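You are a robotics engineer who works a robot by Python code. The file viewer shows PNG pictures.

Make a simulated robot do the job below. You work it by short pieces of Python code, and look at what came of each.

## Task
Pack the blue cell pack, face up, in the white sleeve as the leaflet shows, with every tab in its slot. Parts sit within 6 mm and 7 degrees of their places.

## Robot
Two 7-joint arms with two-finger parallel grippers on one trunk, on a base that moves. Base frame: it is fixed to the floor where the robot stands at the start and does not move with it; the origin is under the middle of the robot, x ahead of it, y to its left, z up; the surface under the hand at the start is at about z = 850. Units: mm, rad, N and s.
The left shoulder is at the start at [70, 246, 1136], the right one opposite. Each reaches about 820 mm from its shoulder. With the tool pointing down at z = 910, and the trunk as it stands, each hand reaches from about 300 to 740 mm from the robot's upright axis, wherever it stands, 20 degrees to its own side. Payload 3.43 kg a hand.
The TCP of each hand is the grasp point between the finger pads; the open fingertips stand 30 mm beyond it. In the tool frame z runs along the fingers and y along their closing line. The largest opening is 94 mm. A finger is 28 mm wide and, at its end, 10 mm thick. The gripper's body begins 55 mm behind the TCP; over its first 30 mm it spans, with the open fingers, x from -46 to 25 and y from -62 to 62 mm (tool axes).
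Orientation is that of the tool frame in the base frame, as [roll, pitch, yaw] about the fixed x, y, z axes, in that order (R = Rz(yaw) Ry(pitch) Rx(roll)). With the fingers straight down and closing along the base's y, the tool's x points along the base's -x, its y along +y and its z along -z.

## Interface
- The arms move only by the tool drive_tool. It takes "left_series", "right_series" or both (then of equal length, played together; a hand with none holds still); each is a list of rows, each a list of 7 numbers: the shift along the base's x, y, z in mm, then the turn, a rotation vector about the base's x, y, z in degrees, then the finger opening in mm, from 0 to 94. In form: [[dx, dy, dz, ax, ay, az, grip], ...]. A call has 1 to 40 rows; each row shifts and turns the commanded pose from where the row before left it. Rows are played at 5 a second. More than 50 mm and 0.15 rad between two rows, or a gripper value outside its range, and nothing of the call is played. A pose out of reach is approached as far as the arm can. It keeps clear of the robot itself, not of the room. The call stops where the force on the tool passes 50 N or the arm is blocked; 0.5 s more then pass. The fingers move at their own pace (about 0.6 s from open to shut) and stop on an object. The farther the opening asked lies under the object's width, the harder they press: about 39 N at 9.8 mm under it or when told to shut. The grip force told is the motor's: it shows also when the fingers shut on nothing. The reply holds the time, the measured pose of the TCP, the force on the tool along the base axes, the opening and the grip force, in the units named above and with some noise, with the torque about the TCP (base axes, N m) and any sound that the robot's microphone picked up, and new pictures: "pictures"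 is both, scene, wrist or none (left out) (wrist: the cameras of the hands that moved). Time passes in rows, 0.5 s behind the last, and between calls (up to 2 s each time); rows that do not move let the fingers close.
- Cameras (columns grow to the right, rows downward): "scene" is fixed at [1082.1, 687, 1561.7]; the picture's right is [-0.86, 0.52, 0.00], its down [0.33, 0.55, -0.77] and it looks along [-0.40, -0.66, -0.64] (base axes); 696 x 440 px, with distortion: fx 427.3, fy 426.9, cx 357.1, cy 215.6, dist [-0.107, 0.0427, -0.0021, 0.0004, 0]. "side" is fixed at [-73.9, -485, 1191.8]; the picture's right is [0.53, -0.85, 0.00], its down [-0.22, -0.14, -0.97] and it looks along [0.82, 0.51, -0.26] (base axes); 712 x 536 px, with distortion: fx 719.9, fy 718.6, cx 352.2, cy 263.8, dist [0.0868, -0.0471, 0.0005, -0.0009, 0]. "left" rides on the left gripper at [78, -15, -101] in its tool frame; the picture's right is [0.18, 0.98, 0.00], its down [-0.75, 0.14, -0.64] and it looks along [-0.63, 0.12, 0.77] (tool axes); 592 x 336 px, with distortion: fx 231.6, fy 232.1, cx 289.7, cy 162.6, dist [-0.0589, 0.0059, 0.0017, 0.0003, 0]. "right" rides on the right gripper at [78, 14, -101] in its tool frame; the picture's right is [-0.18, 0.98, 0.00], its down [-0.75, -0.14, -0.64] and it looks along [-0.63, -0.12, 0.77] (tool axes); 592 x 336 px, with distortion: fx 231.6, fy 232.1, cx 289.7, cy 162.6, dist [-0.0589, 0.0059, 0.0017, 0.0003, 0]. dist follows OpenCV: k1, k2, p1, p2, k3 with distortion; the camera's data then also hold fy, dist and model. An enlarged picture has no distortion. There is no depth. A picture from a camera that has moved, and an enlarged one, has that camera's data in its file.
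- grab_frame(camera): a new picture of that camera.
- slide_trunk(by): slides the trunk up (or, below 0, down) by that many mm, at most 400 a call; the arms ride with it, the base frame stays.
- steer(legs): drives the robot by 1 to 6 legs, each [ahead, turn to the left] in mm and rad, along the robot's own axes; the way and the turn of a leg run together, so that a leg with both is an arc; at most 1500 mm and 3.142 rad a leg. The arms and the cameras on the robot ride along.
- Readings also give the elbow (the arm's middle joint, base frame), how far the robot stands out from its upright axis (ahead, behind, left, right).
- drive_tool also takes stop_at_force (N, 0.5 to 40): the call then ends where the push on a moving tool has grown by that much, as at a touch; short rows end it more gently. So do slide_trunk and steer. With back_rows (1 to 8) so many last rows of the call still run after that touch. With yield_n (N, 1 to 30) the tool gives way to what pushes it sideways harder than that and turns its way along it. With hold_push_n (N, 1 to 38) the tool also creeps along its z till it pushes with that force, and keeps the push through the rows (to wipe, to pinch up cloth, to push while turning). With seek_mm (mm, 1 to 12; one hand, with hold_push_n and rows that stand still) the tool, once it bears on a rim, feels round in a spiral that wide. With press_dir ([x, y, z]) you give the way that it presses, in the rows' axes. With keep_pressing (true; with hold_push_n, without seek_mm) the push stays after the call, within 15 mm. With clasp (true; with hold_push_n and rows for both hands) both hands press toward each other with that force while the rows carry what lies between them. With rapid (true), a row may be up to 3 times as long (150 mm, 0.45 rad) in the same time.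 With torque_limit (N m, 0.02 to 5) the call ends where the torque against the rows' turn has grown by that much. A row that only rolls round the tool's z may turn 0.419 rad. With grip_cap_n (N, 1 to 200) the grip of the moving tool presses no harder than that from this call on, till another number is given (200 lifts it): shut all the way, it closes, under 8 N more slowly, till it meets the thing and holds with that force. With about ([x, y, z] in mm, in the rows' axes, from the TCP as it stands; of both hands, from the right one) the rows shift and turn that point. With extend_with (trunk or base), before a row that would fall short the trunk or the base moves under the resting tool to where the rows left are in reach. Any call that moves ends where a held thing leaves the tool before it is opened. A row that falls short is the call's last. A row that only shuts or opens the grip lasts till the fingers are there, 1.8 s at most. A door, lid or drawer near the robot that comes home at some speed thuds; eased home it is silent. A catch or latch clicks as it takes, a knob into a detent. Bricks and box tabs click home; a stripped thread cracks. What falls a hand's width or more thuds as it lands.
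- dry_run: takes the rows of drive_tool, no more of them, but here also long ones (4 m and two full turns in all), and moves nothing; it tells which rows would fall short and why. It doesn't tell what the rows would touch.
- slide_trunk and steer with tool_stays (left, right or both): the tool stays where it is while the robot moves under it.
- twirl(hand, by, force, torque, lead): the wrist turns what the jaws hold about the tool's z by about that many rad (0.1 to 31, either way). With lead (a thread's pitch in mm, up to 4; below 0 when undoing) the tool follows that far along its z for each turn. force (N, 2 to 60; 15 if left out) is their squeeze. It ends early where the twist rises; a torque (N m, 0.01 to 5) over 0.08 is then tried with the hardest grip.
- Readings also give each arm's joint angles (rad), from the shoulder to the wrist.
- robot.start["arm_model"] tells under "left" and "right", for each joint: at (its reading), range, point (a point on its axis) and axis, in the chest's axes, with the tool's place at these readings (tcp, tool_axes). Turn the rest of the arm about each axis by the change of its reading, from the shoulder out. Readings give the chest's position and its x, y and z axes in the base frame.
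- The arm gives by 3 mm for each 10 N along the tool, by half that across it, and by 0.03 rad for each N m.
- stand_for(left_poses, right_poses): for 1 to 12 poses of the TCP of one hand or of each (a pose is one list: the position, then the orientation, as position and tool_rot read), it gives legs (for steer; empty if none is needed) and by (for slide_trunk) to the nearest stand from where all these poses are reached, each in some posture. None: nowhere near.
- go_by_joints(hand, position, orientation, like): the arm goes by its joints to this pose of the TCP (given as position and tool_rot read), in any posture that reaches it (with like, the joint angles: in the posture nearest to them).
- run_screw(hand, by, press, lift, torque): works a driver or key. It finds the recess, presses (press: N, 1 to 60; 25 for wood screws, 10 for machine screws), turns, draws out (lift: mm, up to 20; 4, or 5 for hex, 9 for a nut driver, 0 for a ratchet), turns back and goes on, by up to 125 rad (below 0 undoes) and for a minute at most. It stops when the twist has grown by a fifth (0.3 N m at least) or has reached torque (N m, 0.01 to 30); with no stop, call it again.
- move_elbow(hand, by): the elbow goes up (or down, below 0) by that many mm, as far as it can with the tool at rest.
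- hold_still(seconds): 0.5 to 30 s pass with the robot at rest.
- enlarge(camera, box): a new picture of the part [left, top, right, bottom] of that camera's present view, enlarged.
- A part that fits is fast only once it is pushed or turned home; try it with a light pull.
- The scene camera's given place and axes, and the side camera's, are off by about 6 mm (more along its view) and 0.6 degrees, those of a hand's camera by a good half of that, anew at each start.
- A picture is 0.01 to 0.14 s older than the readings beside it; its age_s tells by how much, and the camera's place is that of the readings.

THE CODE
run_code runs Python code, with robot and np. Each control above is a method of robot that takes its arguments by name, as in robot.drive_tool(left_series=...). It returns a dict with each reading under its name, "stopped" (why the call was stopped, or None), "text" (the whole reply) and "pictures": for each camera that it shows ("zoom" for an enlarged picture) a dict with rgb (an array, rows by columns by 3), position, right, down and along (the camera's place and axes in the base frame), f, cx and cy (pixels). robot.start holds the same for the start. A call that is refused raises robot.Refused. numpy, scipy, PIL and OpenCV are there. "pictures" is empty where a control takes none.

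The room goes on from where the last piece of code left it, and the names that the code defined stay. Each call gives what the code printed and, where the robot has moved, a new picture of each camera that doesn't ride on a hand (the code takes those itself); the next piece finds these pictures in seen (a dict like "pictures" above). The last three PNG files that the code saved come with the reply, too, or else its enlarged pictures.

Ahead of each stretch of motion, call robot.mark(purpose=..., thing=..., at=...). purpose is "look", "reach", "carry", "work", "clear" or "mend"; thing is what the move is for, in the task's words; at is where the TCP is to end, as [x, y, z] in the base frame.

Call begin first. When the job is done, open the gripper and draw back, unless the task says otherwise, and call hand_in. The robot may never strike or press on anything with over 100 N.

Request:
begin()

```text
The code runs in /workdir/runs/start0.
time_s: 0.0
left_position: [511.7, 221.4, 1185.4]
left_tool_rot: [-3.141, 0.001, -3.141]
left_ft_force: [-0.2, 0.4, 0.8]
left_moment: [-0.01, 0.0, 0.01]
left_gripper_width: 93.8
left_grasp_force: 0.0
left_joint angles: [2.822, 0.23, 0.304, 1.48, 0.211, -1.705, 0.796]
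left_elbow: [187.1, 304.1, 1396.5]
right_position: [387.9, -169.8, 1180.9]
right_tool_rot: [3.142, 0.002, 3.142]
right_ft_force: [-0.5, -0.3, -0.1]
right_moment: [0.0, -0.02, -0.01]
right_gripper_width: 93.9
right_grasp_force: 0.0
right_joint angles: [2.96, 0.599, 0.695, 1.943, -0.021, -1.778, 1.328]
right_elbow: [139.5, -394.3, 1379.4]
trunk travel left (down, up): [-716.0, 124.0]
robot x, y, heading: [3.0, 0.0, 0.001]
stands out: [571.0, 272.0, 370.0, 471.0]
chest position: [1.0, 0.3, 1136.2]
chest axes: [[1.0, 0.0, -0.0001], [0.0, 1.0, 0.0], [0.0001, 0.0, 1.0]]
at 0 s; pictures: scene, side
```

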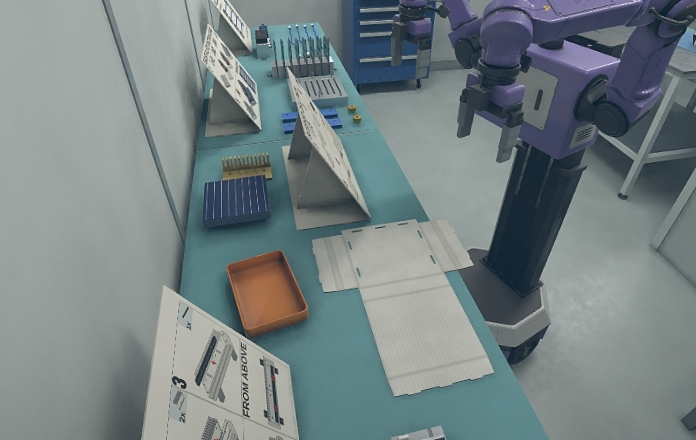

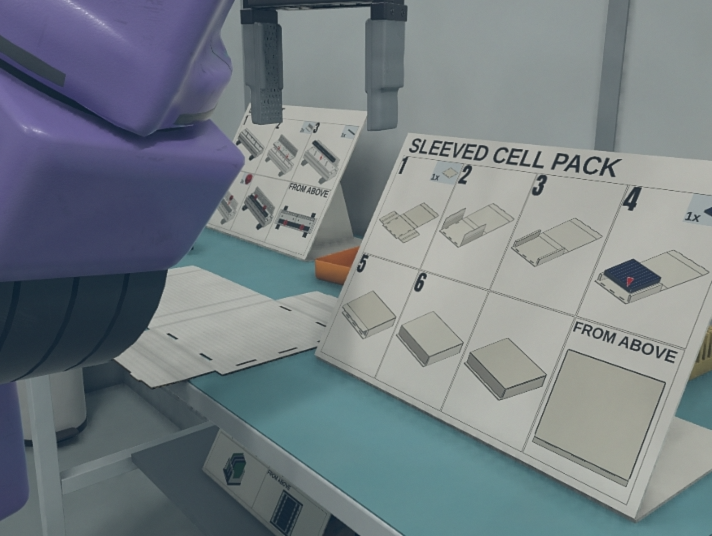

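```python
from PIL import Image
import cv2
def save(p,name):
    Image.fromarray(p['rgb']).save(name)
print(robot.start.keys())
r=robot.enlarge(camera='side',box=[370,150,540,270]); z=r['pictures']['zoom']; print({k:v for k,v in z.items() if k!='rgb'}, z['rgb'].shape); save(z,'a.png')
r=robot.enlarge(camera='side',box=[500,170,712,330]); save(r['pictures']['zoom'],'b.png')
r=robot.enlarge(camera='side',box=[325,250,560,420]); save(r['pictures']['zoom'],'c.png')
print(robot.start['arm_model'])
```

```text
dict_keys(['stopped', 'text', 'time_s', 'left_position', 'left_tool_rot', 'left_ft_force', 'left_moment', 'left_gripper_width', 'left_grasp_force', 'left_joint angles', 'left_elbow', 'right_position', 'right_tool_rot', 'right_ft_force', 'right_moment', 'right_gripper_width', 'right_grasp_force', 'right_joint angles', 'right_elbow', 'trunk travel left (down, up)', 'robot x, y, heading', 'stands out', 'chest position', 'chest axes', 'pictures', 'arm_model'])
{'position': array([ -73.9, -485. , 1191.8]), 'right': array([ 0.5332, -0.846 ,  0.    ]), 'down': array([-0.22  , -0.1387, -0.9656]), 'along': array([ 0.8169,  0.5148, -0.2601]), 'f': 3031.2, 'cx': -74.9, 'cy': 495.7, 'age_s': 0.038} (539, 712, 3)
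{'left': {'at': [2.82237, 0.23021, 0.30439, 1.47934, 0.21118, -1.70571, 0.79657], 'range': [[-1.15192, 2.96706], [-0.40143, 2.56563], [-2.56563, 2.56563], [0.03491, 2.51327], [-2.86234, 2.86234], [-2.86234, 2.86234], [-3.00197, 3.00197]], 'point': [[69.9, 177.1, 0.1], [69.9, 246.3, 0.1], [96.4, 266.1, 80.4], [185.8, 303.7, 260.8], [294.1, 282.4, 272.8], [510.5, 221.0, 238.9], [510.5, 221.0, 183.9]], 'axis': [[0.0, -1.0, 0.0], [-0.9495, 0.0, 0.3137], [-0.3054, -0.2281, -0.9245], [0.2163, 0.9289, -0.3007], [-0.9514, 0.2697, 0.1489], [-0.6191, -0.6055, 0.5], [-0.0003, 0.0001, 1.0]], 'slides': [False, False, False, False, False, False, False], 'tcp': [510.6, 221.0, 48.9], 'tool_axes': [[-1.0, -0.0002, -0.0003], [-0.0002, 1.0, -0.0001], [0.0003, -0.0001, -1.0]]}, 'right': {'at': [2.96008, 0.59812, 0.69516, 1.94255, -0.02164, -1.77919, 1.32872], 'range': [[-1.15192, 2.96706], [-0.40143, 2.56563], [-2.56563, 2.56563], [0.03491, 2.51327], [-2.86234, 2.86234], [-2.86234, 2.86234], [-3.00197, 3.00197]], 'point': [[69.9, -177.1, 0.1], [69.9, -246.3, 0.1], [82.8, -295.2, 70.7], [137.4, -393.6, 241.8], [226.3, -328.8, 256.6], [387.9, -170.1, 235.2], [387.9, -170.0, 180.2]], 'axis': [[0.0, -1.0, 0.0], [0.9836, 0.0, -0.1804], [0.1491, -0.563, 0.8129], [-0.552, 0.6347, 0.5409], [0.7102, 0.6977, -0.0939], [0.8413, -0.2067, -0.4996], [0.0009, 0.0007, -1.0]], 'slides': [False, False, False, False, False, False, False], 'tcp': [388.0, -169.9, 45.2], 'tool_axes': [[-1.0, -0.0007, -0.0009], [-0.0007, 1.0, 0.0007], [0.0009, 0.0007, -1.0]]}}
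at 0 s; pictures: a.png, b.png, c.png
```

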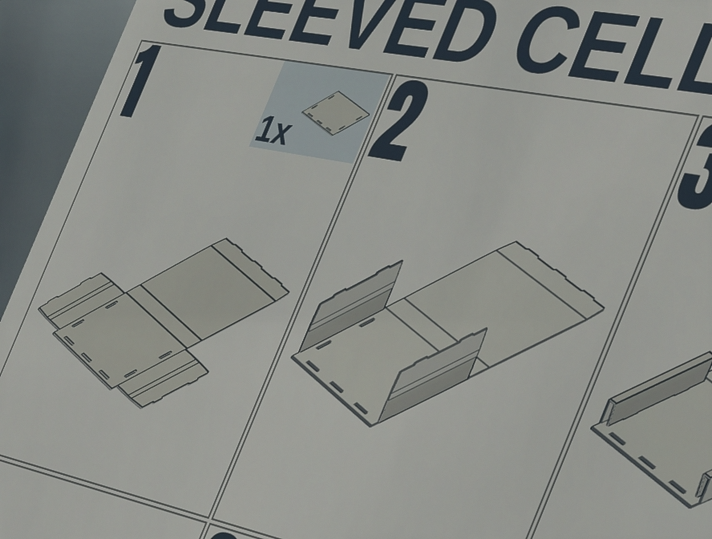

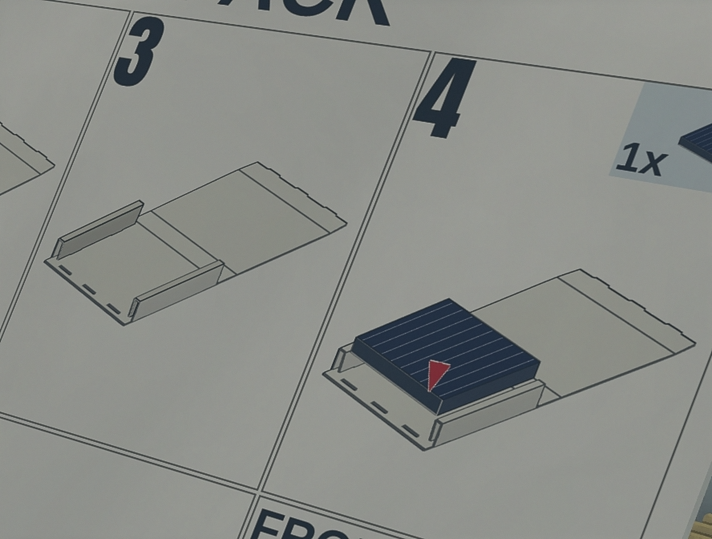

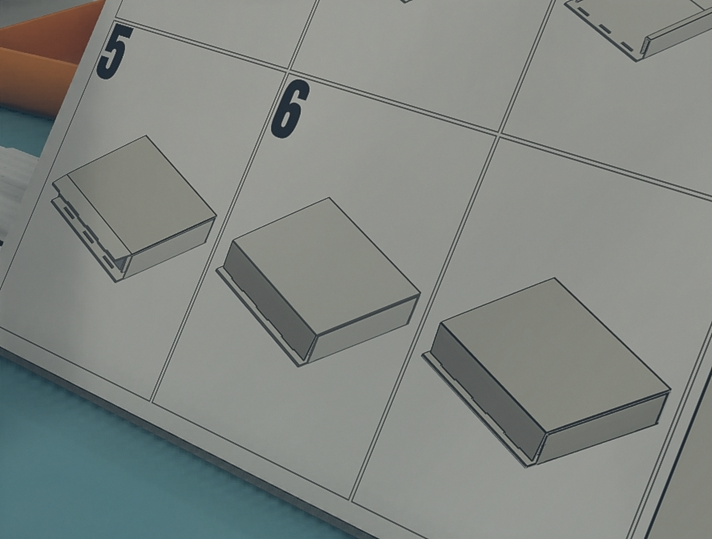

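```python
def zoom(cam,box,name):
    r=robot.enlarge(camera=cam,box=box); z=r['pictures']['zoom']; save(z,name); return z
z=zoom('side',[375,190,455,250],'a.png')
z=zoom('side',[435,195,520,255],'b.png')
z=zoom('side',[505,210,605,280],'c.png')
```

```text
at 0 s; pictures: a.png, b.png, c.png
```

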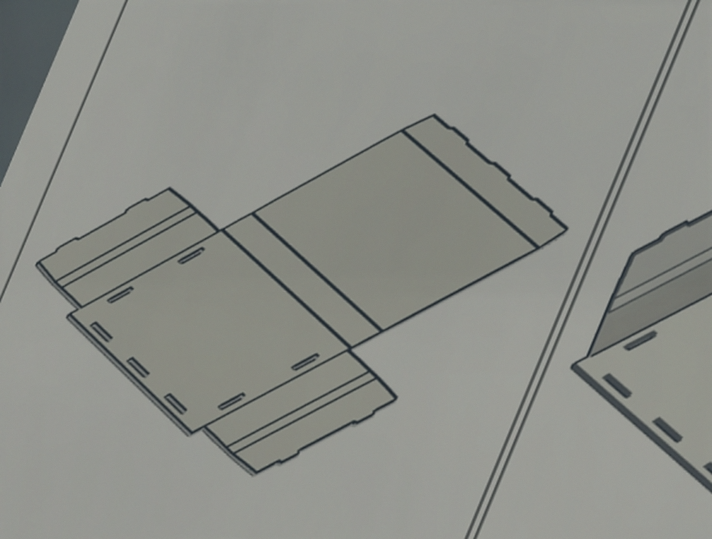

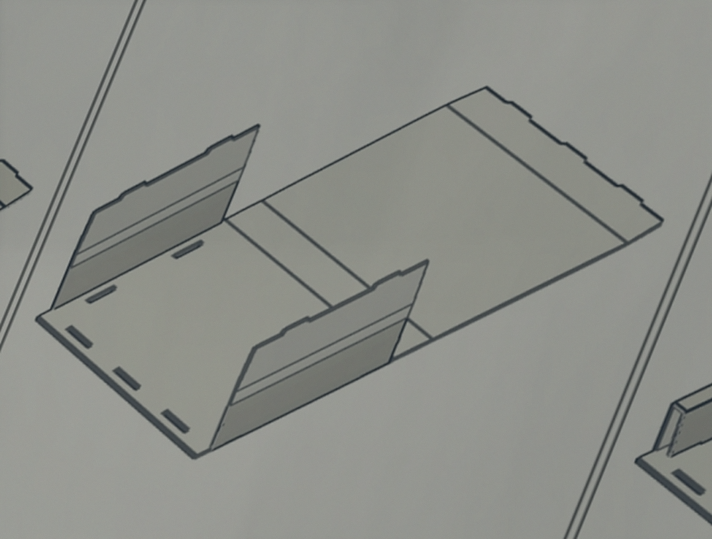

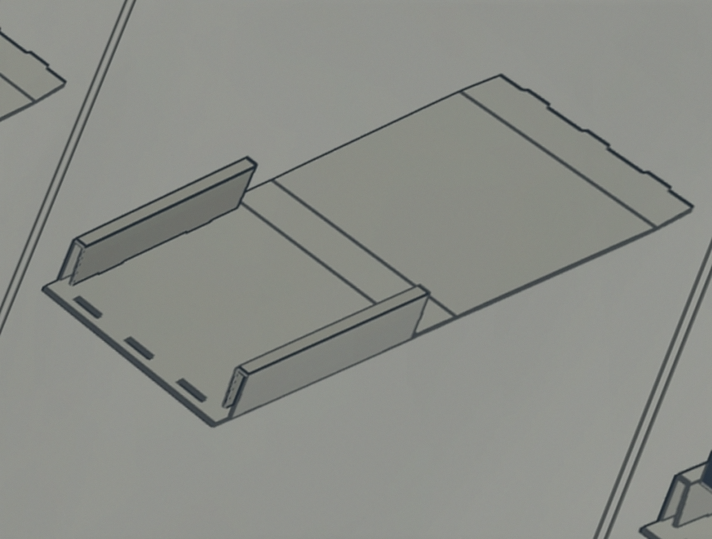

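```python
zs1=zoom('scene',[295,205,515,405],'a.png')
zs2=zoom('scene',[185,140,305,240],'b.png')
zd1=zoom('side',[100,250,350,400],'c.png')
```

```text
at 0 s; pictures: a.png, b.png, c.png
```

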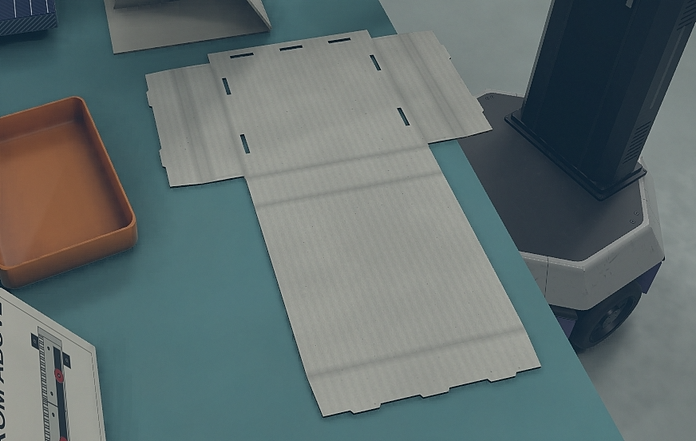

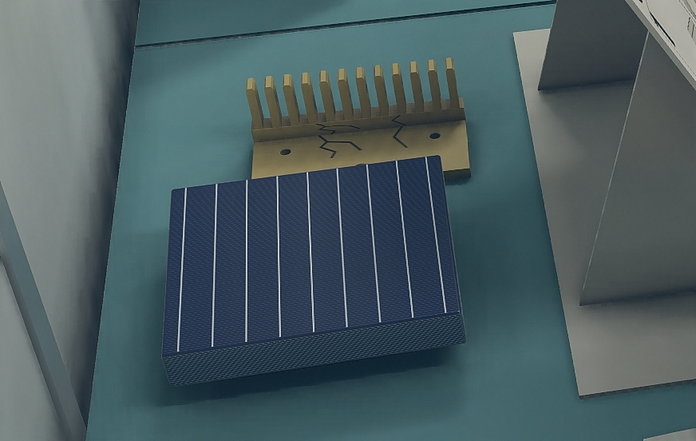

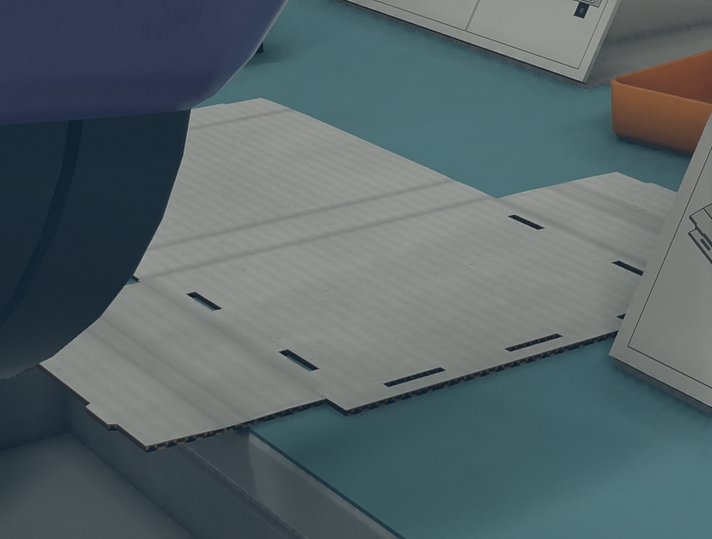

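```python
L0=robot.grab_frame(camera='left')['pictures']['left']; save(L0,'a.png')
R0=robot.grab_frame(camera='right')['pictures']['right']; save(R0,'b.png')
print({k:v for k,v in L0.items() if k!='rgb'})
print({k:v for k,v in R0.items() if k!='rgb'})
```

```text
{'position': array([ 432.3,  206.7, 1286.8]), 'right': array([-1.84e-01,  9.83e-01,  7.00e-04]), 'down': array([0.754 , 0.1407, 0.6416]), 'along': array([ 0.6306,  0.1186, -0.767 ]), 'f': 231.6, 'cx': 289.7, 'cy': 162.6, 'fy': 232.1, 'dist': array([-0.0589,  0.0059,  0.0017,  0.0003,  0.    ]), 'model': 'radial', 'age_s': 0.041}
{'position': array([ 310.2, -154.5, 1282.9]), 'right': array([ 1.829e-01,  9.831e-01, -9.000e-04]), 'down': array([ 0.7539, -0.1397,  0.642 ]), 'along': array([ 0.631 , -0.1181, -0.7668]), 'f': 231.6, 'cx': 289.7, 'cy': 162.6, 'fy': 232.1, 'dist': array([-0.0589,  0.0059,  0.0017,  0.0003,  0.    ]), 'model': 'radial', 'age_s': 0.044}
at 0 s; pictures: a.png, b.png
```

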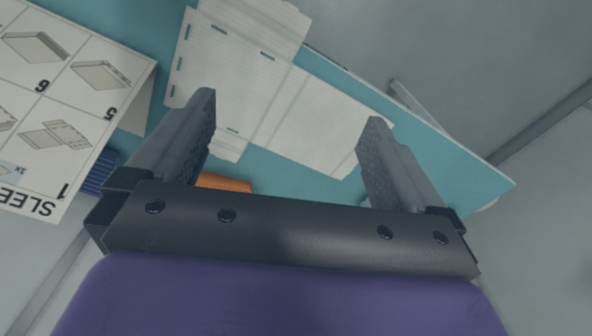

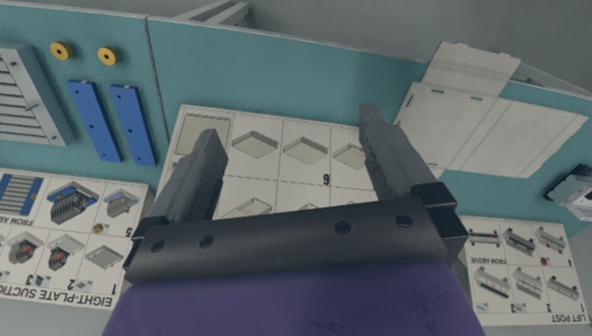

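```python
def ray(p,uv):
    uv=np.array(uv,float)
    fx=p['f']; fy=p.get('fy',fx)
    if 'dist' in p and p['dist'] is not None:
        K=np.array([[fx,0,p['cx']],[0,fy,p['cy']],[0,0,1]])
        xy=cv2.undistortPointsIter(uv.reshape(1,1,2),K,np.array(p['dist'],float),None,None,(3,100,1e-9)).ravel()
    else:
        xy=np.array([(uv[0]-p['cx'])/fx,(uv[1]-p['cy'])/fy])
    d=np.array(p['right'])*xy[0]+np.array(p['down'])*xy[1]+np.array(p['along'])
    return np.array(p['position'],float),d/np.linalg.norm(d)
def onz(p,uv,z):
    o,d=ray(p,uv); return o+d*(z-o[2])/d[2]
def proj(p,P):
    P=np.atleast_2d(np.array(P,float))-np.array(p['position'])
    c=np.stack([P@p['right'],P@p['down'],P@p['along']],1)
    x=c[:,0]/c[:,2]; y=c[:,1]/c[:,2]
    if 'dist' in p and p['dist'] is not None:
        k1,k2,p1,p2,k3=p['dist']; r2=x*x+y*y; s=1+k1*r2+k2*r2**2+k3*r2**3
        x,y=x*s+2*p1*x*y+p2*(r2+2*x*x), y*s+p1*(r2+2*y*y)+2*p2*x*y
    return np.stack([p['f']*x+p['cx'],p.get('fy',p['f'])*y+p['cy']],1)
def tri(obs):
    A=np.zeros((3,3)); b=np.zeros(3); rs=[]
    for p,uv in obs:
        o,d=ray(p,uv); M=np.eye(3)-np.outer(d,d); A+=M; b+=M@o; rs.append((o,M))
    X=np.linalg.solve(A,b)
    return X,[float(np.linalg.norm(M@(X-o))) for o,M in rs]
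np.set_printoptions(precision=1,suppress=True,linewidth=150)
zA=zoom('scene',[305,210,405,300],'a.png')
zB=zoom('scene',[385,205,485,295],'b.png')
zL=zoom('left',[150,0,330,170],'c.png')
```

```text
at 0 s; pictures: a.png, b.png, c.png
```

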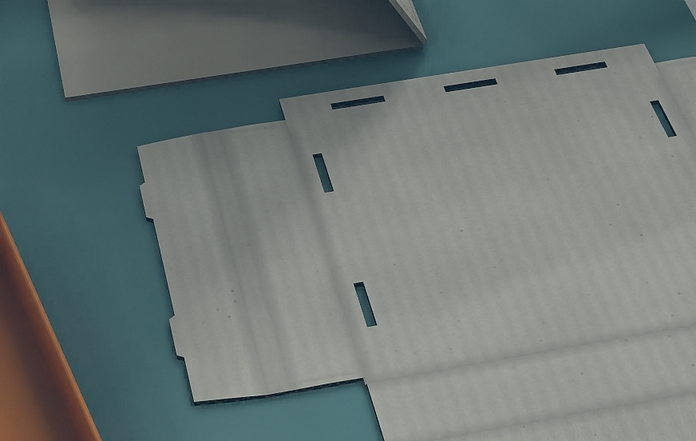

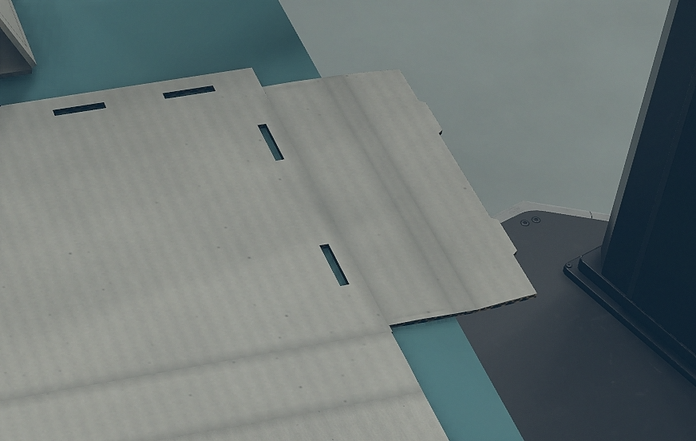

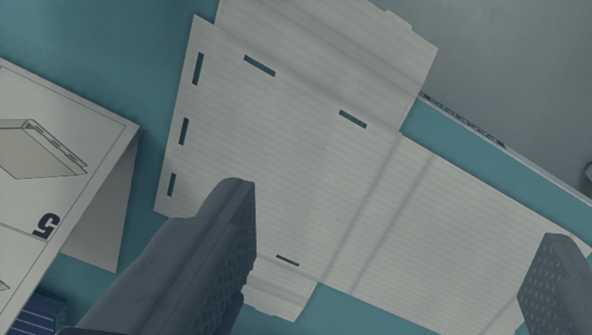

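```python
zR=zoom('right',[385,30,592,190],'a.png')
zC=zoom('scene',[375,330,505,410],'b.png')
zD=zoom('side',[110,315,240,400],'c.png')
```

```text
at 0 s; pictures: a.png, b.png, c.png
```

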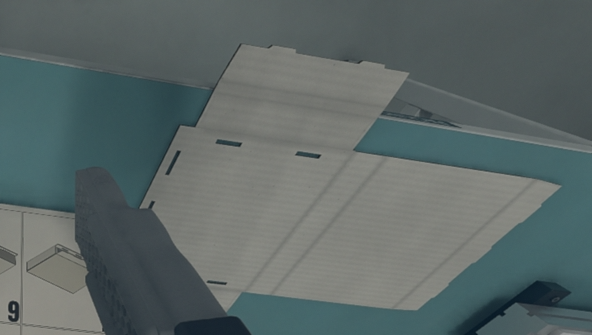

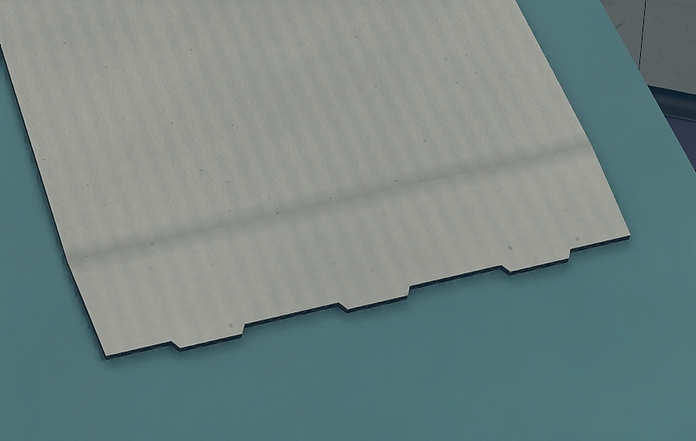

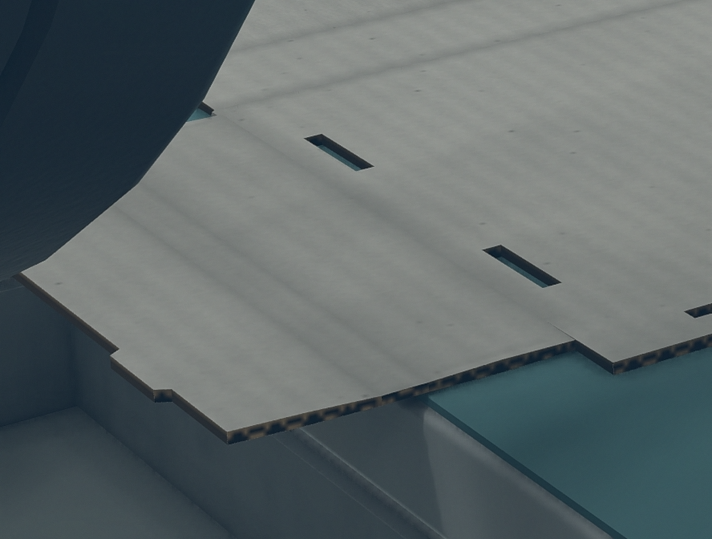

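```python
pts={
'base_near_front':[(zB,(252,68)),(zD,(613,363)),(zL,(194,14)),(zR,(180,125))],
'slot_near1':[(zB,(271,142)),(zD,(521,266)),(zL,(259.5,65.5)),(zR,(229,143.5))],
'slot_near2':[(zB,(334,265)),(zD,(339,152)),(zL,(353,119)),(zR,(308,154.5))],
'nearflap_front':[(zB,(402,70)),(zD,(228,432)),(zR,(241,44))],
'nearflap_back':[(zB,(536,294)),(zD,(20,273)),(zL,(438,48)),(zR,(409,73))],
'base_near_back':[(zB,(391,325)),(zD,(214,109)),(zL,(400,131)),(zR,(353,150))],
'base_far_front':[(zA,(279,99)),(zL,(154,210))],
'slot_far2':[(zA,(365,304)),(zd1,(526,222)),(zL,(287.5,260)),(zR,(217,282.5))],
'base_far_back':[(zA,(364,378)),(zd1,(497,197)),(zL,(318,282)),(zR,(241,293))],
'farflap_back':[(zA,(194,402)),(zd1,(616,172)),(zL,(294,322))],
'lid_far_end':[(zC,(105,355)),(zd1,(262,98)),(zR,(416,310))],
'lid_near_end':[(zC,(630,235)),(zR,(561,185))],
'fslot_near':[(zB,(189,92)),(zd1,(414,376)),(zL,(198,69)),(zR,(173,163))],
'fslot_mid':[(zB,(79,108)),(zd1,(533,342)),(zL,(183,131))],
}
for k,v in pts.items():
    X,e=tri(v); print(k,X,np.round(e,1))
def topview(p,x0,x1,y0,y1,z,s=2.0,grid=50):
    # image: up=+x, right=-y
    W=int((y1-y0)*s); H=int((x1-x0)*s)
    yy,xx=np.meshgrid(y1-np.arange(W)/s,x1-np.arange(H)/s)
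    P=np.stack([xx.ravel(),yy.ravel(),np.full(xx.size,z)],1)
    uv=proj(p,P).astype(np.float32)
    im=cv2.remap(p['rgb'],uv[:,0].reshape(H,W),uv[:,1].reshape(H,W),cv2.INTER_CUBIC)
    im=np.ascontiguousarray(im)
    for x in range(int(np.ceil(x0/grid)*grid),int(x1),grid):
        for y in range(int(np.ceil(y0/grid)*grid),int(y1),grid):
            cv2.drawMarker(im,(int((y1-y)*s),int((x1-x)*s)),(255,0,0),cv2.MARKER_CROSS,6,1)
        cv2.putText(im,str(x),(2,int((x1-x)*s)),0,0.4,(255,255,0),1)
    for y in range(int(np.ceil(y0/grid)*grid),int(y1),grid):
        cv2.putText(im,str(y),(int((y1-y)*s)-10,12),0,0.4,(255,255,0),1)
    return im
zS=zoom('scene',[170,130,520,420],'b.png')
Image.fromarray(topview(zS,300,1000,-300,600,853,1.2)).save('a.png')
Image.fromarray(topview(zs1,330,720,60,540,853,2.2)).save('c.png')
```

```text
base_near_front [506.4  49.9 847.1] [10.6  8.   8.9  4.1]
slot_near1 [534.7 102.6 847.5] [10.1  7.9  9.1  4.9]
slot_near2 [563.3 188.6 847.2] [9.6 7.9 8.5 4.7]
nearflap_front [443.8  94.7 846.5] [7.2 9.1 2.2]
nearflap_back [495.6 249.3 837.8] [ 4.4 12.9 12.8 10.2]
base_near_back [565.9 233.8 848. ] [9.7 8.1 9.  5.4]
base_far_front [697.7 -23.6 832.6] [3.4 3.4]
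slot_far2 [734.  132.5 847.1] [7.5 8.  7.7 4.2]
base_far_back [758.7 170.  847.2] [6.4 8.6 7.2 5.8]
farflap_back [828.8 144.3 846.7] [7.9 6.7 6.3]
lid_far_end [838.9 418.2 849.8] [3.9 8.5 4.8]
lid_near_end [658.1 475.2 847.7] [0.8 0.8]
fslot_near [547.5  49.  847.4] [10.3  8.1  9.   4.2]
fslot_mid [603.4  29.5 846.5] [11.   8.1  7.3]
at 0 s; pictures: b.png, a.png, c.png
```

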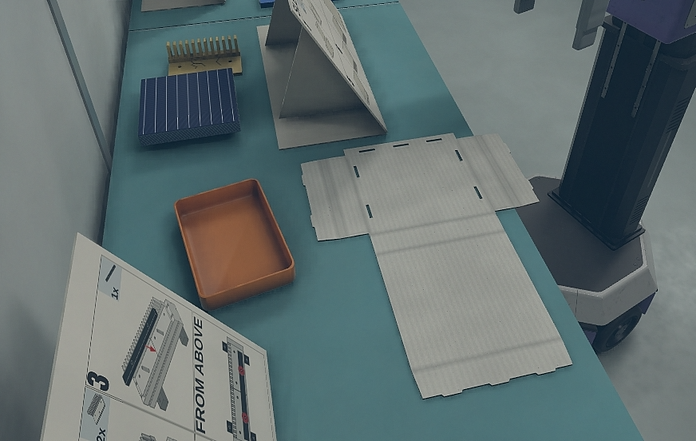

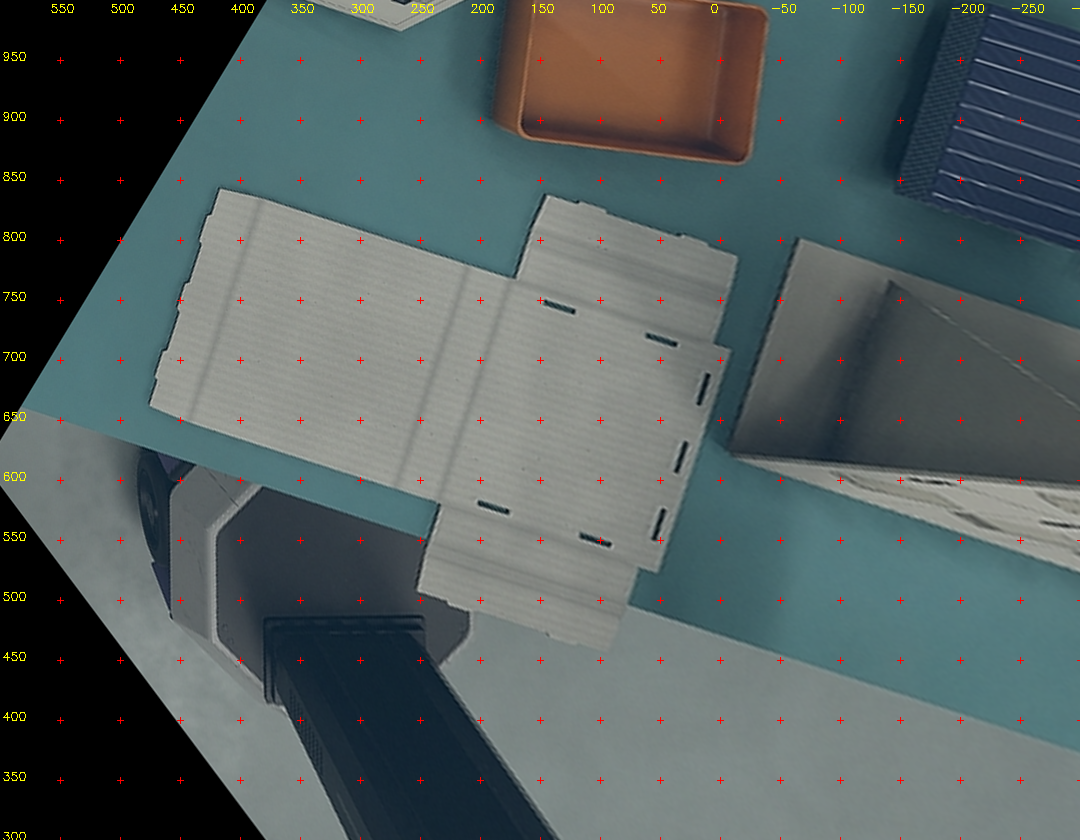

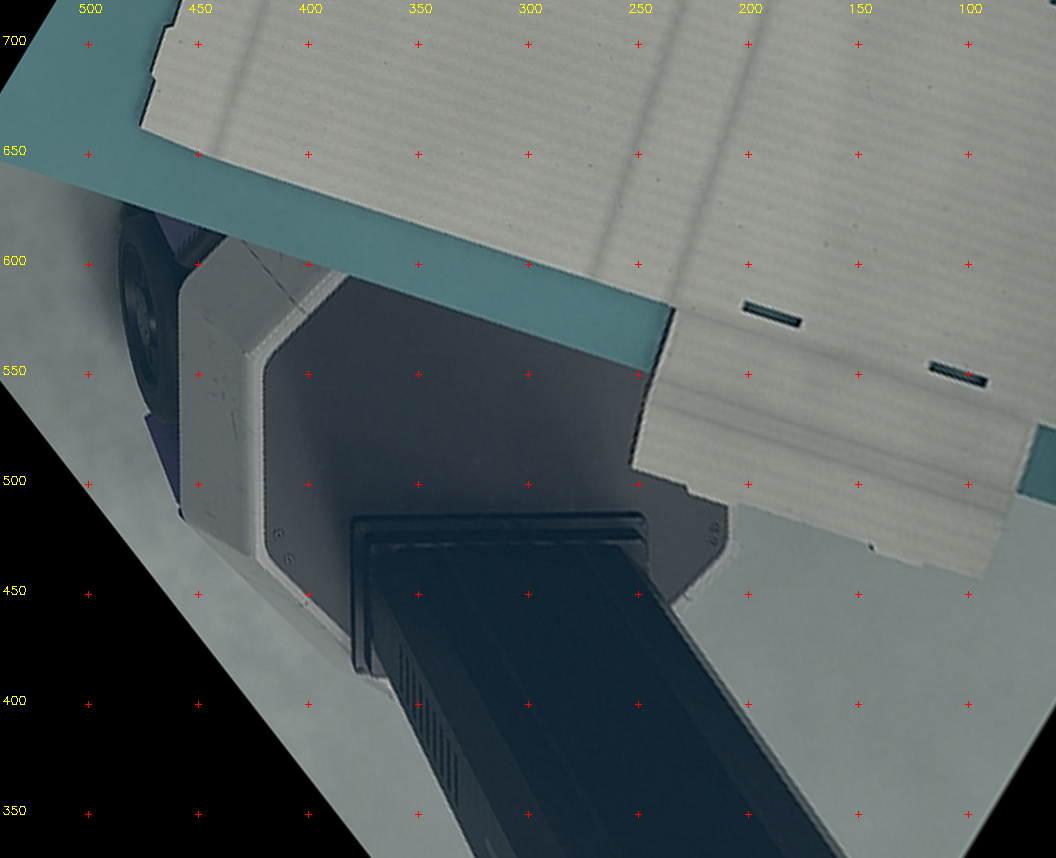

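```python
zP=zoom('scene',[190,165,285,240],'a.png')
im=zP['rgb'].astype(float); im=np.clip((im/255)**0.6*300,0,255).astype(np.uint8); Image.fromarray(im).save('a.png')
zP2=zoom('left',[60,130,140,210],'b.png')
zP3=zoom('side',[620,280,712,420],'c.png')
```

```text
at 0 s; pictures: a.png, b.png, c.png
```

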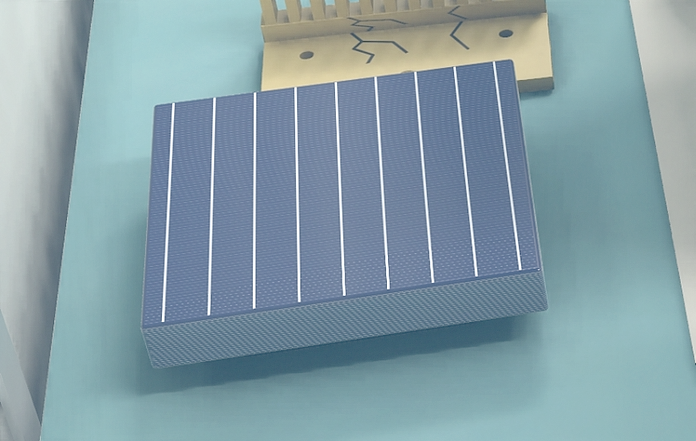

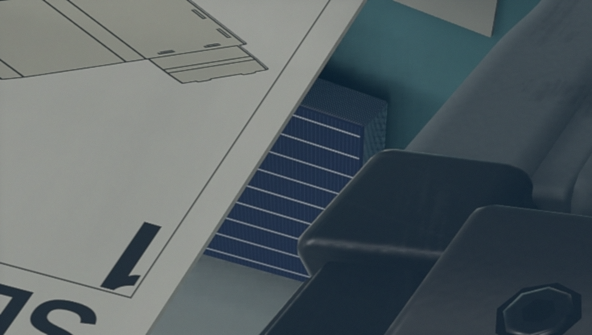

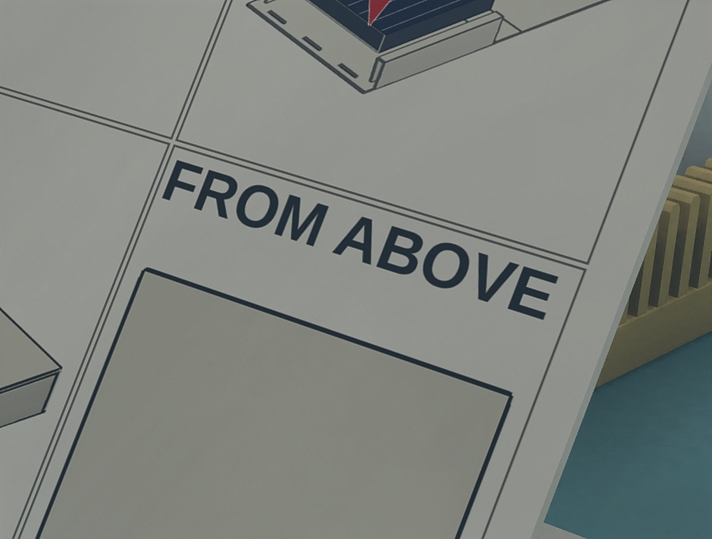

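```python
def bright(p,name,g=0.7,k=290):
    im=p['rgb'].astype(float); im=np.clip((im/255)**g*k,0,255).astype(np.uint8); Image.fromarray(im).save(name)
zF1=zoom('side',[230,0,420,140],'a.png'); bright(zF1,'a.png')
zF2=zoom('scene',[430,50,560,175],'b.png'); bright(zF2,'b.png')
zF3=zoom('scene',[365,0,465,85],'c.png'); bright(zF3,'c.png')
from scipy.spatial.transform import Rotation as Rot
def Rm(rpy): return Rot.from_euler('xyz',rpy).as_matrix()
S=robot.start
for h,z in (('right',zF1),('left',zF2),('right',zF3)):
    p=np.array(S[h+'_position']);R=Rm(S[h+'_tool_rot'])
    print(h,proj(z,[p+R@np.array(v) for v in ([0,47,30],[0,-47,30],[0,57,30],[0,-57,30],[0,47,0],[0,-47,0],[0,47,-55],[0,-47,-55])]))
```

```text
right [[173.7 463.9]
 [557.2 482.1]
 [136.6 462.2]
 [602.2 484.2]
 [169.5 318.1]
 [558.5 323. ]
 [161.7  40. ]
 [561.   18.3]]
left [[383.3 372.3]
 [259.5 297.1]
 [397.6 381. ]
 [247.5 289.8]
 [396.7 322.3]
 [268.9 249.1]
 [423.1 223.6]
 [287.4 155. ]]
right [[397.2 379.3]
 [288.8 322.3]
 [409.5 385.7]
 [278.  316.6]
 [403.5 320.6]
 [292.9 265.9]
 [415.8 207.4]
 [300.9 157.3]]
at 0 s; pictures: a.png, b.png, c.png
```

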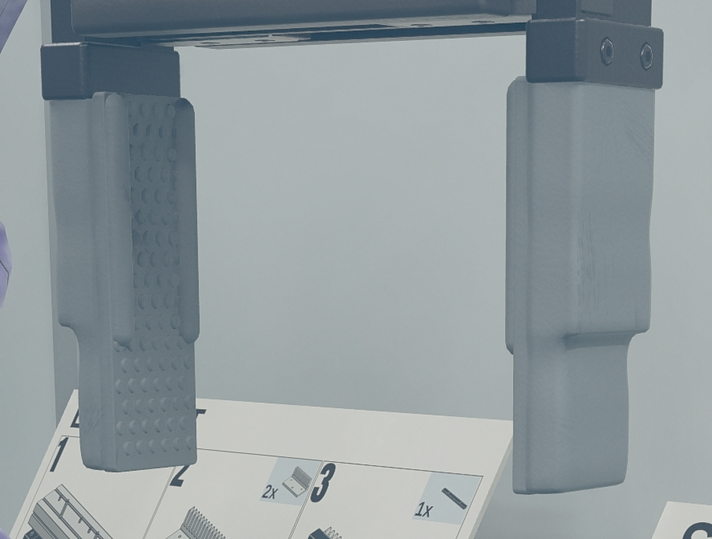

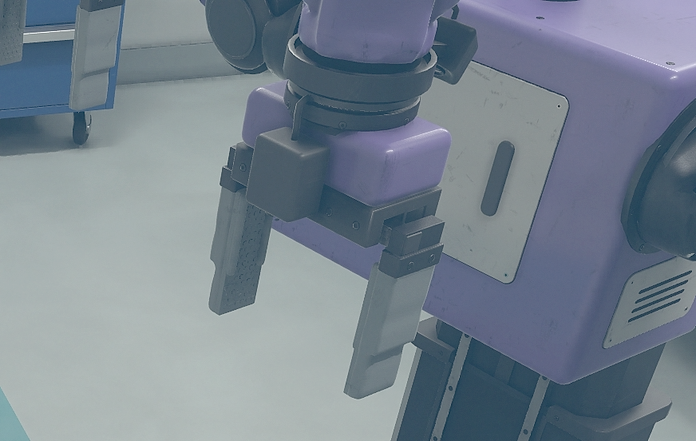

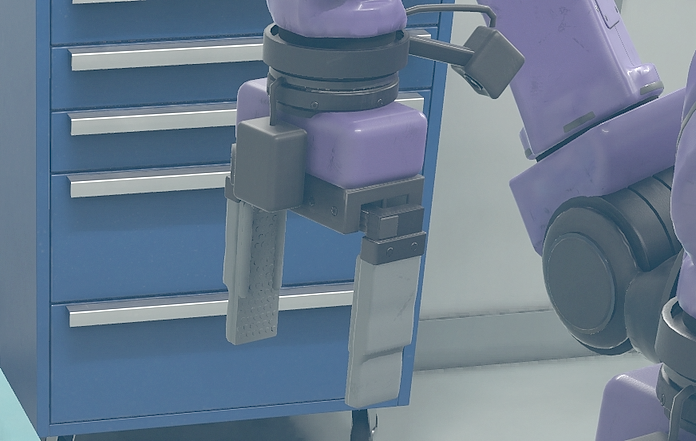

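```python
zG1=zoom('left',[120,70,280,200],'a.png'); bright(zG1,'a.png')
zG2=zoom('left',[320,100,480,230],'b.png'); bright(zG2,'b.png')
zG3=zoom('side',[235,60,305,135],'c.png'); bright(zG3,'c.png')
h='left'
p=np.array(S[h+'_position']);R=Rm(S[h+'_tool_rot'])
print(proj(zG1,[p+R@np.array(v) for v in ([14,-47,30],[-14,-47,30],[14,-57,30],[7,-47,30],[-7,-47,30],[14,-47,0])]))
print(proj(zG2,[p+R@np.array(v) for v in ([14,47,30],[-14,47,30],[14,57,30],[7,47,30],[-7,47,30],[14,47,0])]))
```

```text
[[345.5  76. ]
 [347.2 172.2]
 [302.8  68.7]
 [346.  102.3]
 [346.8 150.3]
 [309.3 138.9]]
[[198.4  61.3]
 [161.2 144.2]
 [234.2  67.4]
 [188.3  83.8]
 [169.8 125.2]
 [232.3 129.9]]
at 0 s; pictures: a.png, b.png, c.png
```

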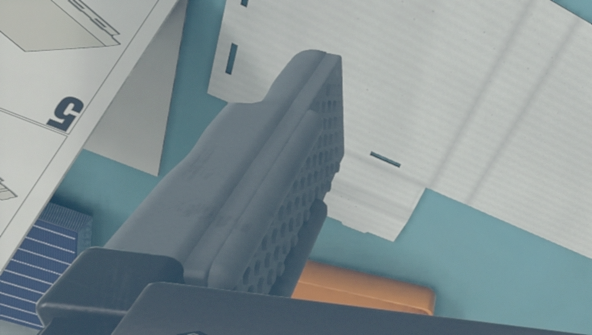

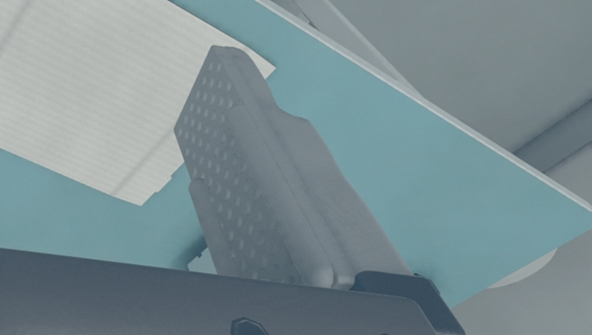

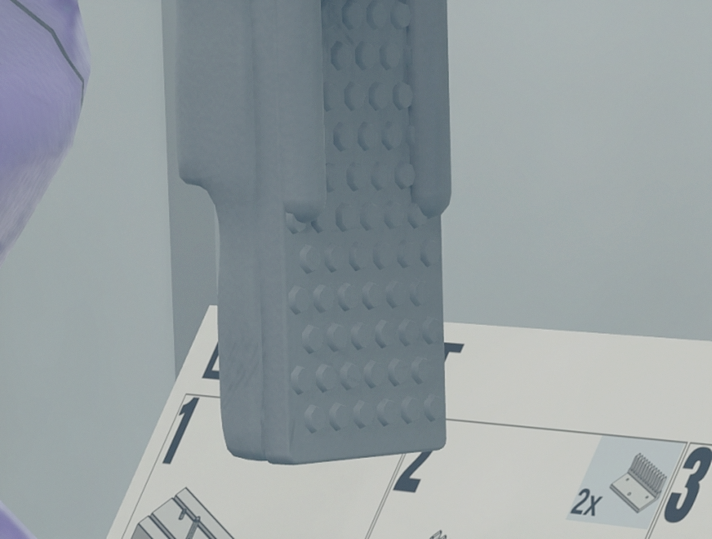

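```python
zH1=zoom('right',[140,85,420,240],'a.png'); bright(zH1,'a.png')
zH2=zoom('scene',[235,60,405,240],'b.png'); bright(zH2,'b.png')
zH3=zoom('side',[300,110,712,536],'c.png'); bright(zH3,'c.png')
```

```text
at 0 s; pictures: a.png, b.png, c.png
```

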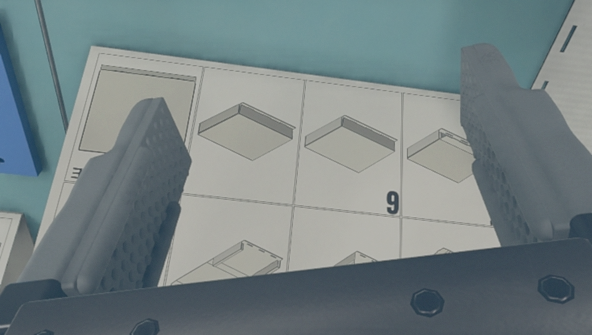

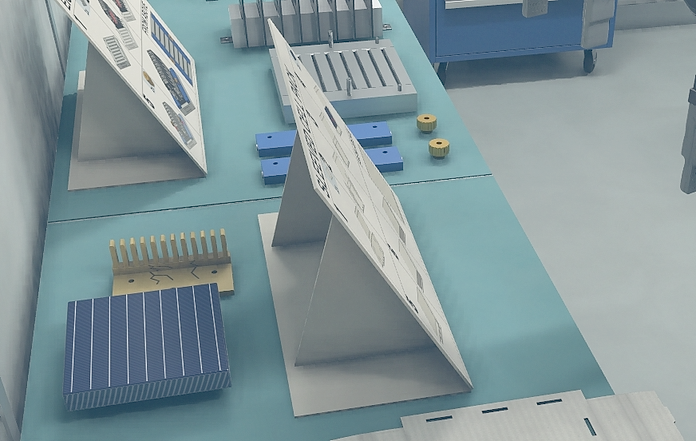

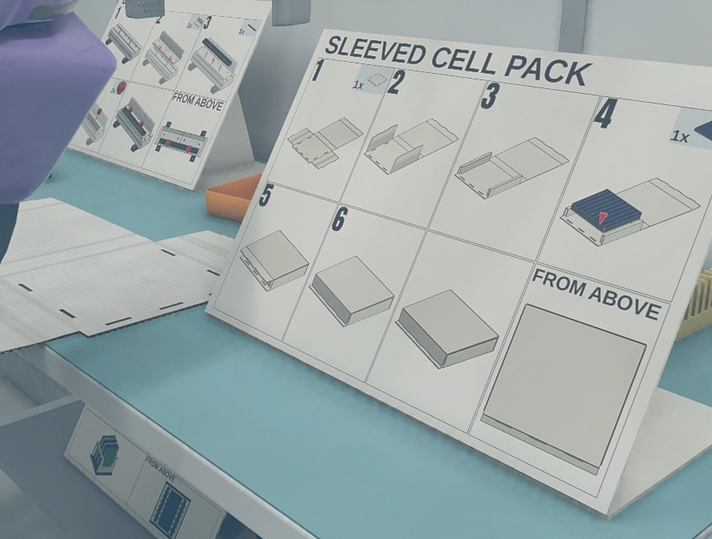

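```python
zI1=zoom('right',[20,10,220,180],'a.png'); bright(zI1,'a.png')
zI2=zoom('scene',[270,85,390,150],'b.png'); bright(zI2,'b.png')
zI3=zoom('left',[0,0,260,240],'c.png'); bright(zI3,'c.png')
```

```text
at 0 s; pictures: a.png, b.png, c.png
```

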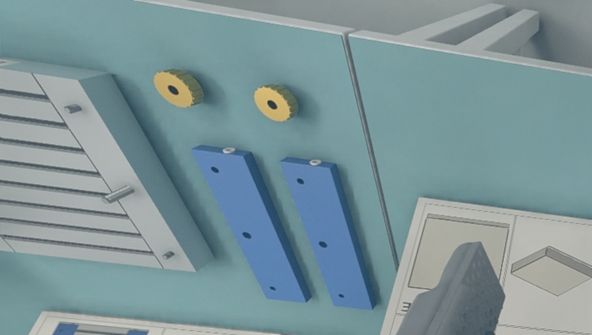

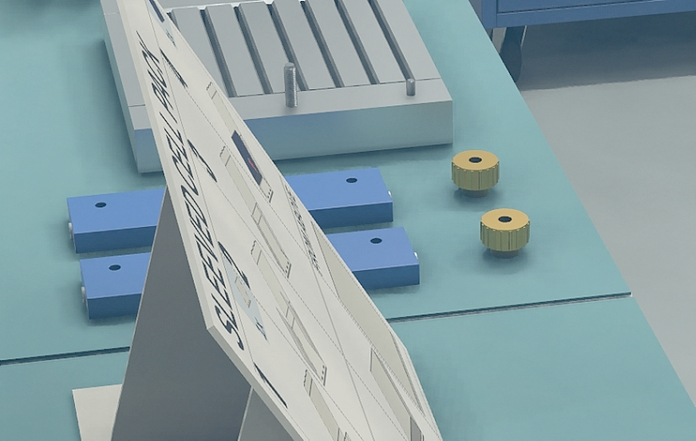

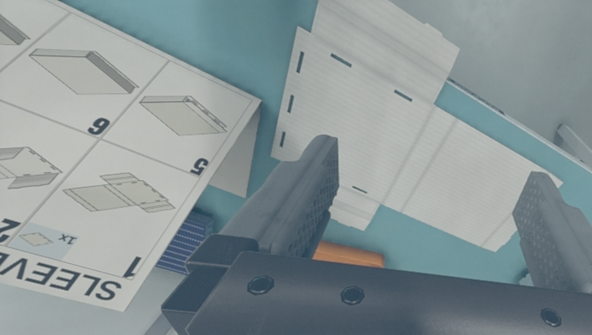

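```python
from scipy.optimize import least_squares
for n,zs in (('scene',[zA,zB,zC,zs1,zs2,zS,zP,zF2,zF3,zH2,zI2]),('side',[zD,zd1,zF1,zG3,zH3,zP3]),('left',[zL,zG1,zG2,zP2,zI3,L0]),('right',[zR,zH1,zI1,R0])):
    for z in zs: z['cam']=n
CAMS=['scene','side','left','right']
CAL={c:np.zeros(6) for c in CAMS}
def cal(p,C=None):
    C=C or CAL; v=C[p['cam']]
    A=np.stack([p['right'],p['down'],p['along']],1)
    B=A@Rot.from_rotvec(v[3:]).as_matrix()
    q=dict(p); q['position']=np.array(p['position'])+A@v[:3]; q['right'],q['down'],q['along']=B[:,0],B[:,1],B[:,2]
    return q
def zoom(cam,box,name=None,g=0.8,k=280):
    z=robot.enlarge(camera=cam,box=[int(round(b)) for b in box])['pictures']['zoom']; z['cam']=cam
    if name: bright(z,name,g,k)
    return z
def grab(cam,name=None):
    z=robot.grab_frame(camera=cam)['pictures'][cam]; z['cam']=cam
    if name: bright(z,name,0.8,280)
    return z
pts.update({
'knob1':[(zI1,(174,90)),(zI2,(475,160))],
'knob2':[(zI1,(272,104)),(zI2,(505,219))],
'bh1':[(zI1,(215,169)),(zI2,(351,180))],
'bh2':[(zI1,(300,181)),(zI2,(376,241))],
'bh3':[(zI1,(272,288)),(zI2,(100,205))],
'bh4':[(zI1,(341,296)),(zI2,(115,267))],
'leaf_bl':[(zI3,(261,100)),(zH2,(472,386)),(zH3,(205,311))],
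'leaf_tl':[(zI3,(122,312)),(zH2,(319,191)),(zH3,(324,29))],
'leaf_br':[(zH1,(91,46)),(zH3,(607,513))],
'leaf_foot':[(zI3,(245,197)),(zH2,(294,415))],
'leaf_x1':[(zI3,(100,140)),(zH3,(348,207))],
'leaf_x2':[(zH1,(402,218)),(zH3,(428,230))],
'leaf_x3':[(zH1,(294,206)),(zH3,(534,261))],
})
flat=['base_near_front','slot_near1','slot_near2','base_near_back','base_far_front','slot_far2','base_far_back','fslot_near','fslot_mid']
pl=np.array(S['left_position']);Rl=Rm(S['left_tool_rot']);pr=np.array(S['right_position']);Rr=Rm(S['right_tool_rot'])
# (picture, uv, tcp, R, xsign, ysign, half opening)
fing=[(zG1,(341,56),pl,Rl,1,-1,47),(zG1,(344,153),pl,Rl,-1,-1,47),(zG2,(212,46),pl,Rl,1,1,47),(zG2,(173,130),pl,Rl,-1,1,47),
(zH1,(163,97),pr,Rr,1,-1,47),(zH1,(191,160),pr,Rr,-1,-1,47),(zH1,(461,47),pr,Rr,1,1,47),(zH1,(460,121),pr,Rr,-1,1,47),
(zF2,(344,391),pl,Rl,-1,1,47),(zF2,(220,315),pl,Rl,-1,-1,47),(zF2,(254,303),pl,Rl,1,-1,47),
(zF3,(235,345),pr,Rr,-1,-1,47),(zF3,(277,335),pr,Rr,1,-1,47),(zF3,(345,402),pr,Rr,-1,1,47),
(zG3,(292,462),pr,Rr,1,1,47),(zG3,(446,448),pr,Rr,-1,1,47),(zF1,(513,491),pr,Rr,1,-1,47)]
def bundle(pts,fing,flat):
    names=list(pts)
    X0=np.array([tri([(cal(p),uv) for p,uv in pts[k]])[0] for k in names])
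    def unpack(x):
        return {c:x[6*i:6*i+6]*np.array([1,1,1,.001,.001,.001]) for i,c in enumerate(CAMS)},x[24:28],x[28:].reshape(-1,3)
    def res(x):
        C,g,X=unpack(x); r=[]
        for c in CAMS:
            s=1 if c in('scene','side') else .55
            r+=list(C[c][:3]/(s*np.array([4,4,7])))+list(C[c][3:]/(s*0.008))
        for k,P in zip(names,X):
            for p,uv in pts[k]: r+=list((proj(cal(p,C),P)[0]-uv)/1.2)
            if k in flat: r.append((P[2]-g[3])/0.2)
        for p,uv,t,R,sx,sy,ho in fing:
            r+=list((proj(cal(p,C),t+R@np.array([sx*(14+g[0]),sy*(ho+g[1]),30+g[2]]))[0]-uv)/(5 if p is zG3 else 2.5))
        r+=[g[0]/1,g[1]/1.5,g[2]/0.7]
        return np.array(r)
    x0=np.r_[np.zeros(27),850,X0.ravel()]
    s=least_squares(res,x0,loss='soft_l1')
    C,g,X=unpack(s.x)
    print('rms',np.sqrt(np.mean(s.fun**2)),g)
    for c in CAMS: print(c,C[c][:3],np.round(np.degrees(C[c][3:]),2).tolist())
    return C,dict(zip(names,X))
CAL,PX=bundle(pts,fing,flat)
for k in PX: print(k,PX[k],np.round(tri([(cal(p),uv) for p,uv in pts[k]])[1],1))
```

```text
rms 6.175851239900696 [ -0.5   0.7   0.1 852.6]
scene [ 1.2 -1.4  0.2] [0.37, 0.69, 0.25]
side [ 0.7 -2.8  3. ] [-0.17, 0.17, 0.07]
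left [-0.7  3.2  4.9] [-0.11, -0.22, -0.01]
right [ 0.1 -4.2 -6.3] [-0.02, 0.11, -0.01]
base_near_front [502.1  51.1 852.5] [0.3 0.3 0.6 0.2]
slot_near1 [530.5 103.3 852.6] [0.2 0.4 0.4 0.6]
slot_near2 [559.6 188.6 852.6] [0.2 0.2 0.1 0.1]
nearflap_front [436.   93.8 852.3] [1.2 0.4 0.9]
nearflap_back [495.2 232.2 835. ] [ 8.2 20.1  5.2  9.7]
base_near_back [562.5 233.7 852.8] [0.3 0.7 0.7 0.7]
base_far_front [690.2 -11.9 852.6] [0.4 0.4]
slot_far2 [727.9 131.8 852.6] [0.1 0.2 0.6 0.7]
base_far_back [752.1 169.2 852.6] [0.7 0.7 0.4 1.8]
farflap_back [822.8 141.7 852.2] [0.5 0.1 0.6]
lid_far_end [831.7 415.7 852.5] [0.2 0.2 0.3]
lid_near_end [649.3 477.2 851.9] [0.1 0.1]
fslot_near [543.1  49.9 852.6] [0.  0.3 0.1 0.2]
fslot_mid [599.6  30.3 852.6] [0.4 0.5 0.1]
knob1 [ 320.1 -567.1  871.6] [0.2 0.2]
knob2 [ 347.1 -487.2  871.4] [0.2 0.2]
bh1 [ 393.7 -598.7  863.1] [0.4 0.4]
bh2 [ 421.2 -518.2  863. ] [0.3 0.3]
bh3 [ 545.  -651.4  862.7] [0.4 0.4]
bh4 [ 572.6 -569.4  863.8] [0.6 0.6]
leaf_bl [601.1  -9.7 855.6] [0.8 1.4 0.8]
leaf_tl [ 742.4  -56.9 1114.4] [1.9 2.5 0.8]
leaf_br [ 464.9 -406.3  855.7] [0. 0.]
leaf_foot [782.9 -72.3 852.2] [0.8 0.8]
leaf_x1 [ 636.7 -140.3  970.1] [0.1 0.1]
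leaf_x2 [ 836.5 -138.3  894.4] [30.8 30.8]
leaf_x3 [ 771.5 -271.2  902.9] [29.2 29.2]
at 0 s; pictures: none, as the robot has not moved
```

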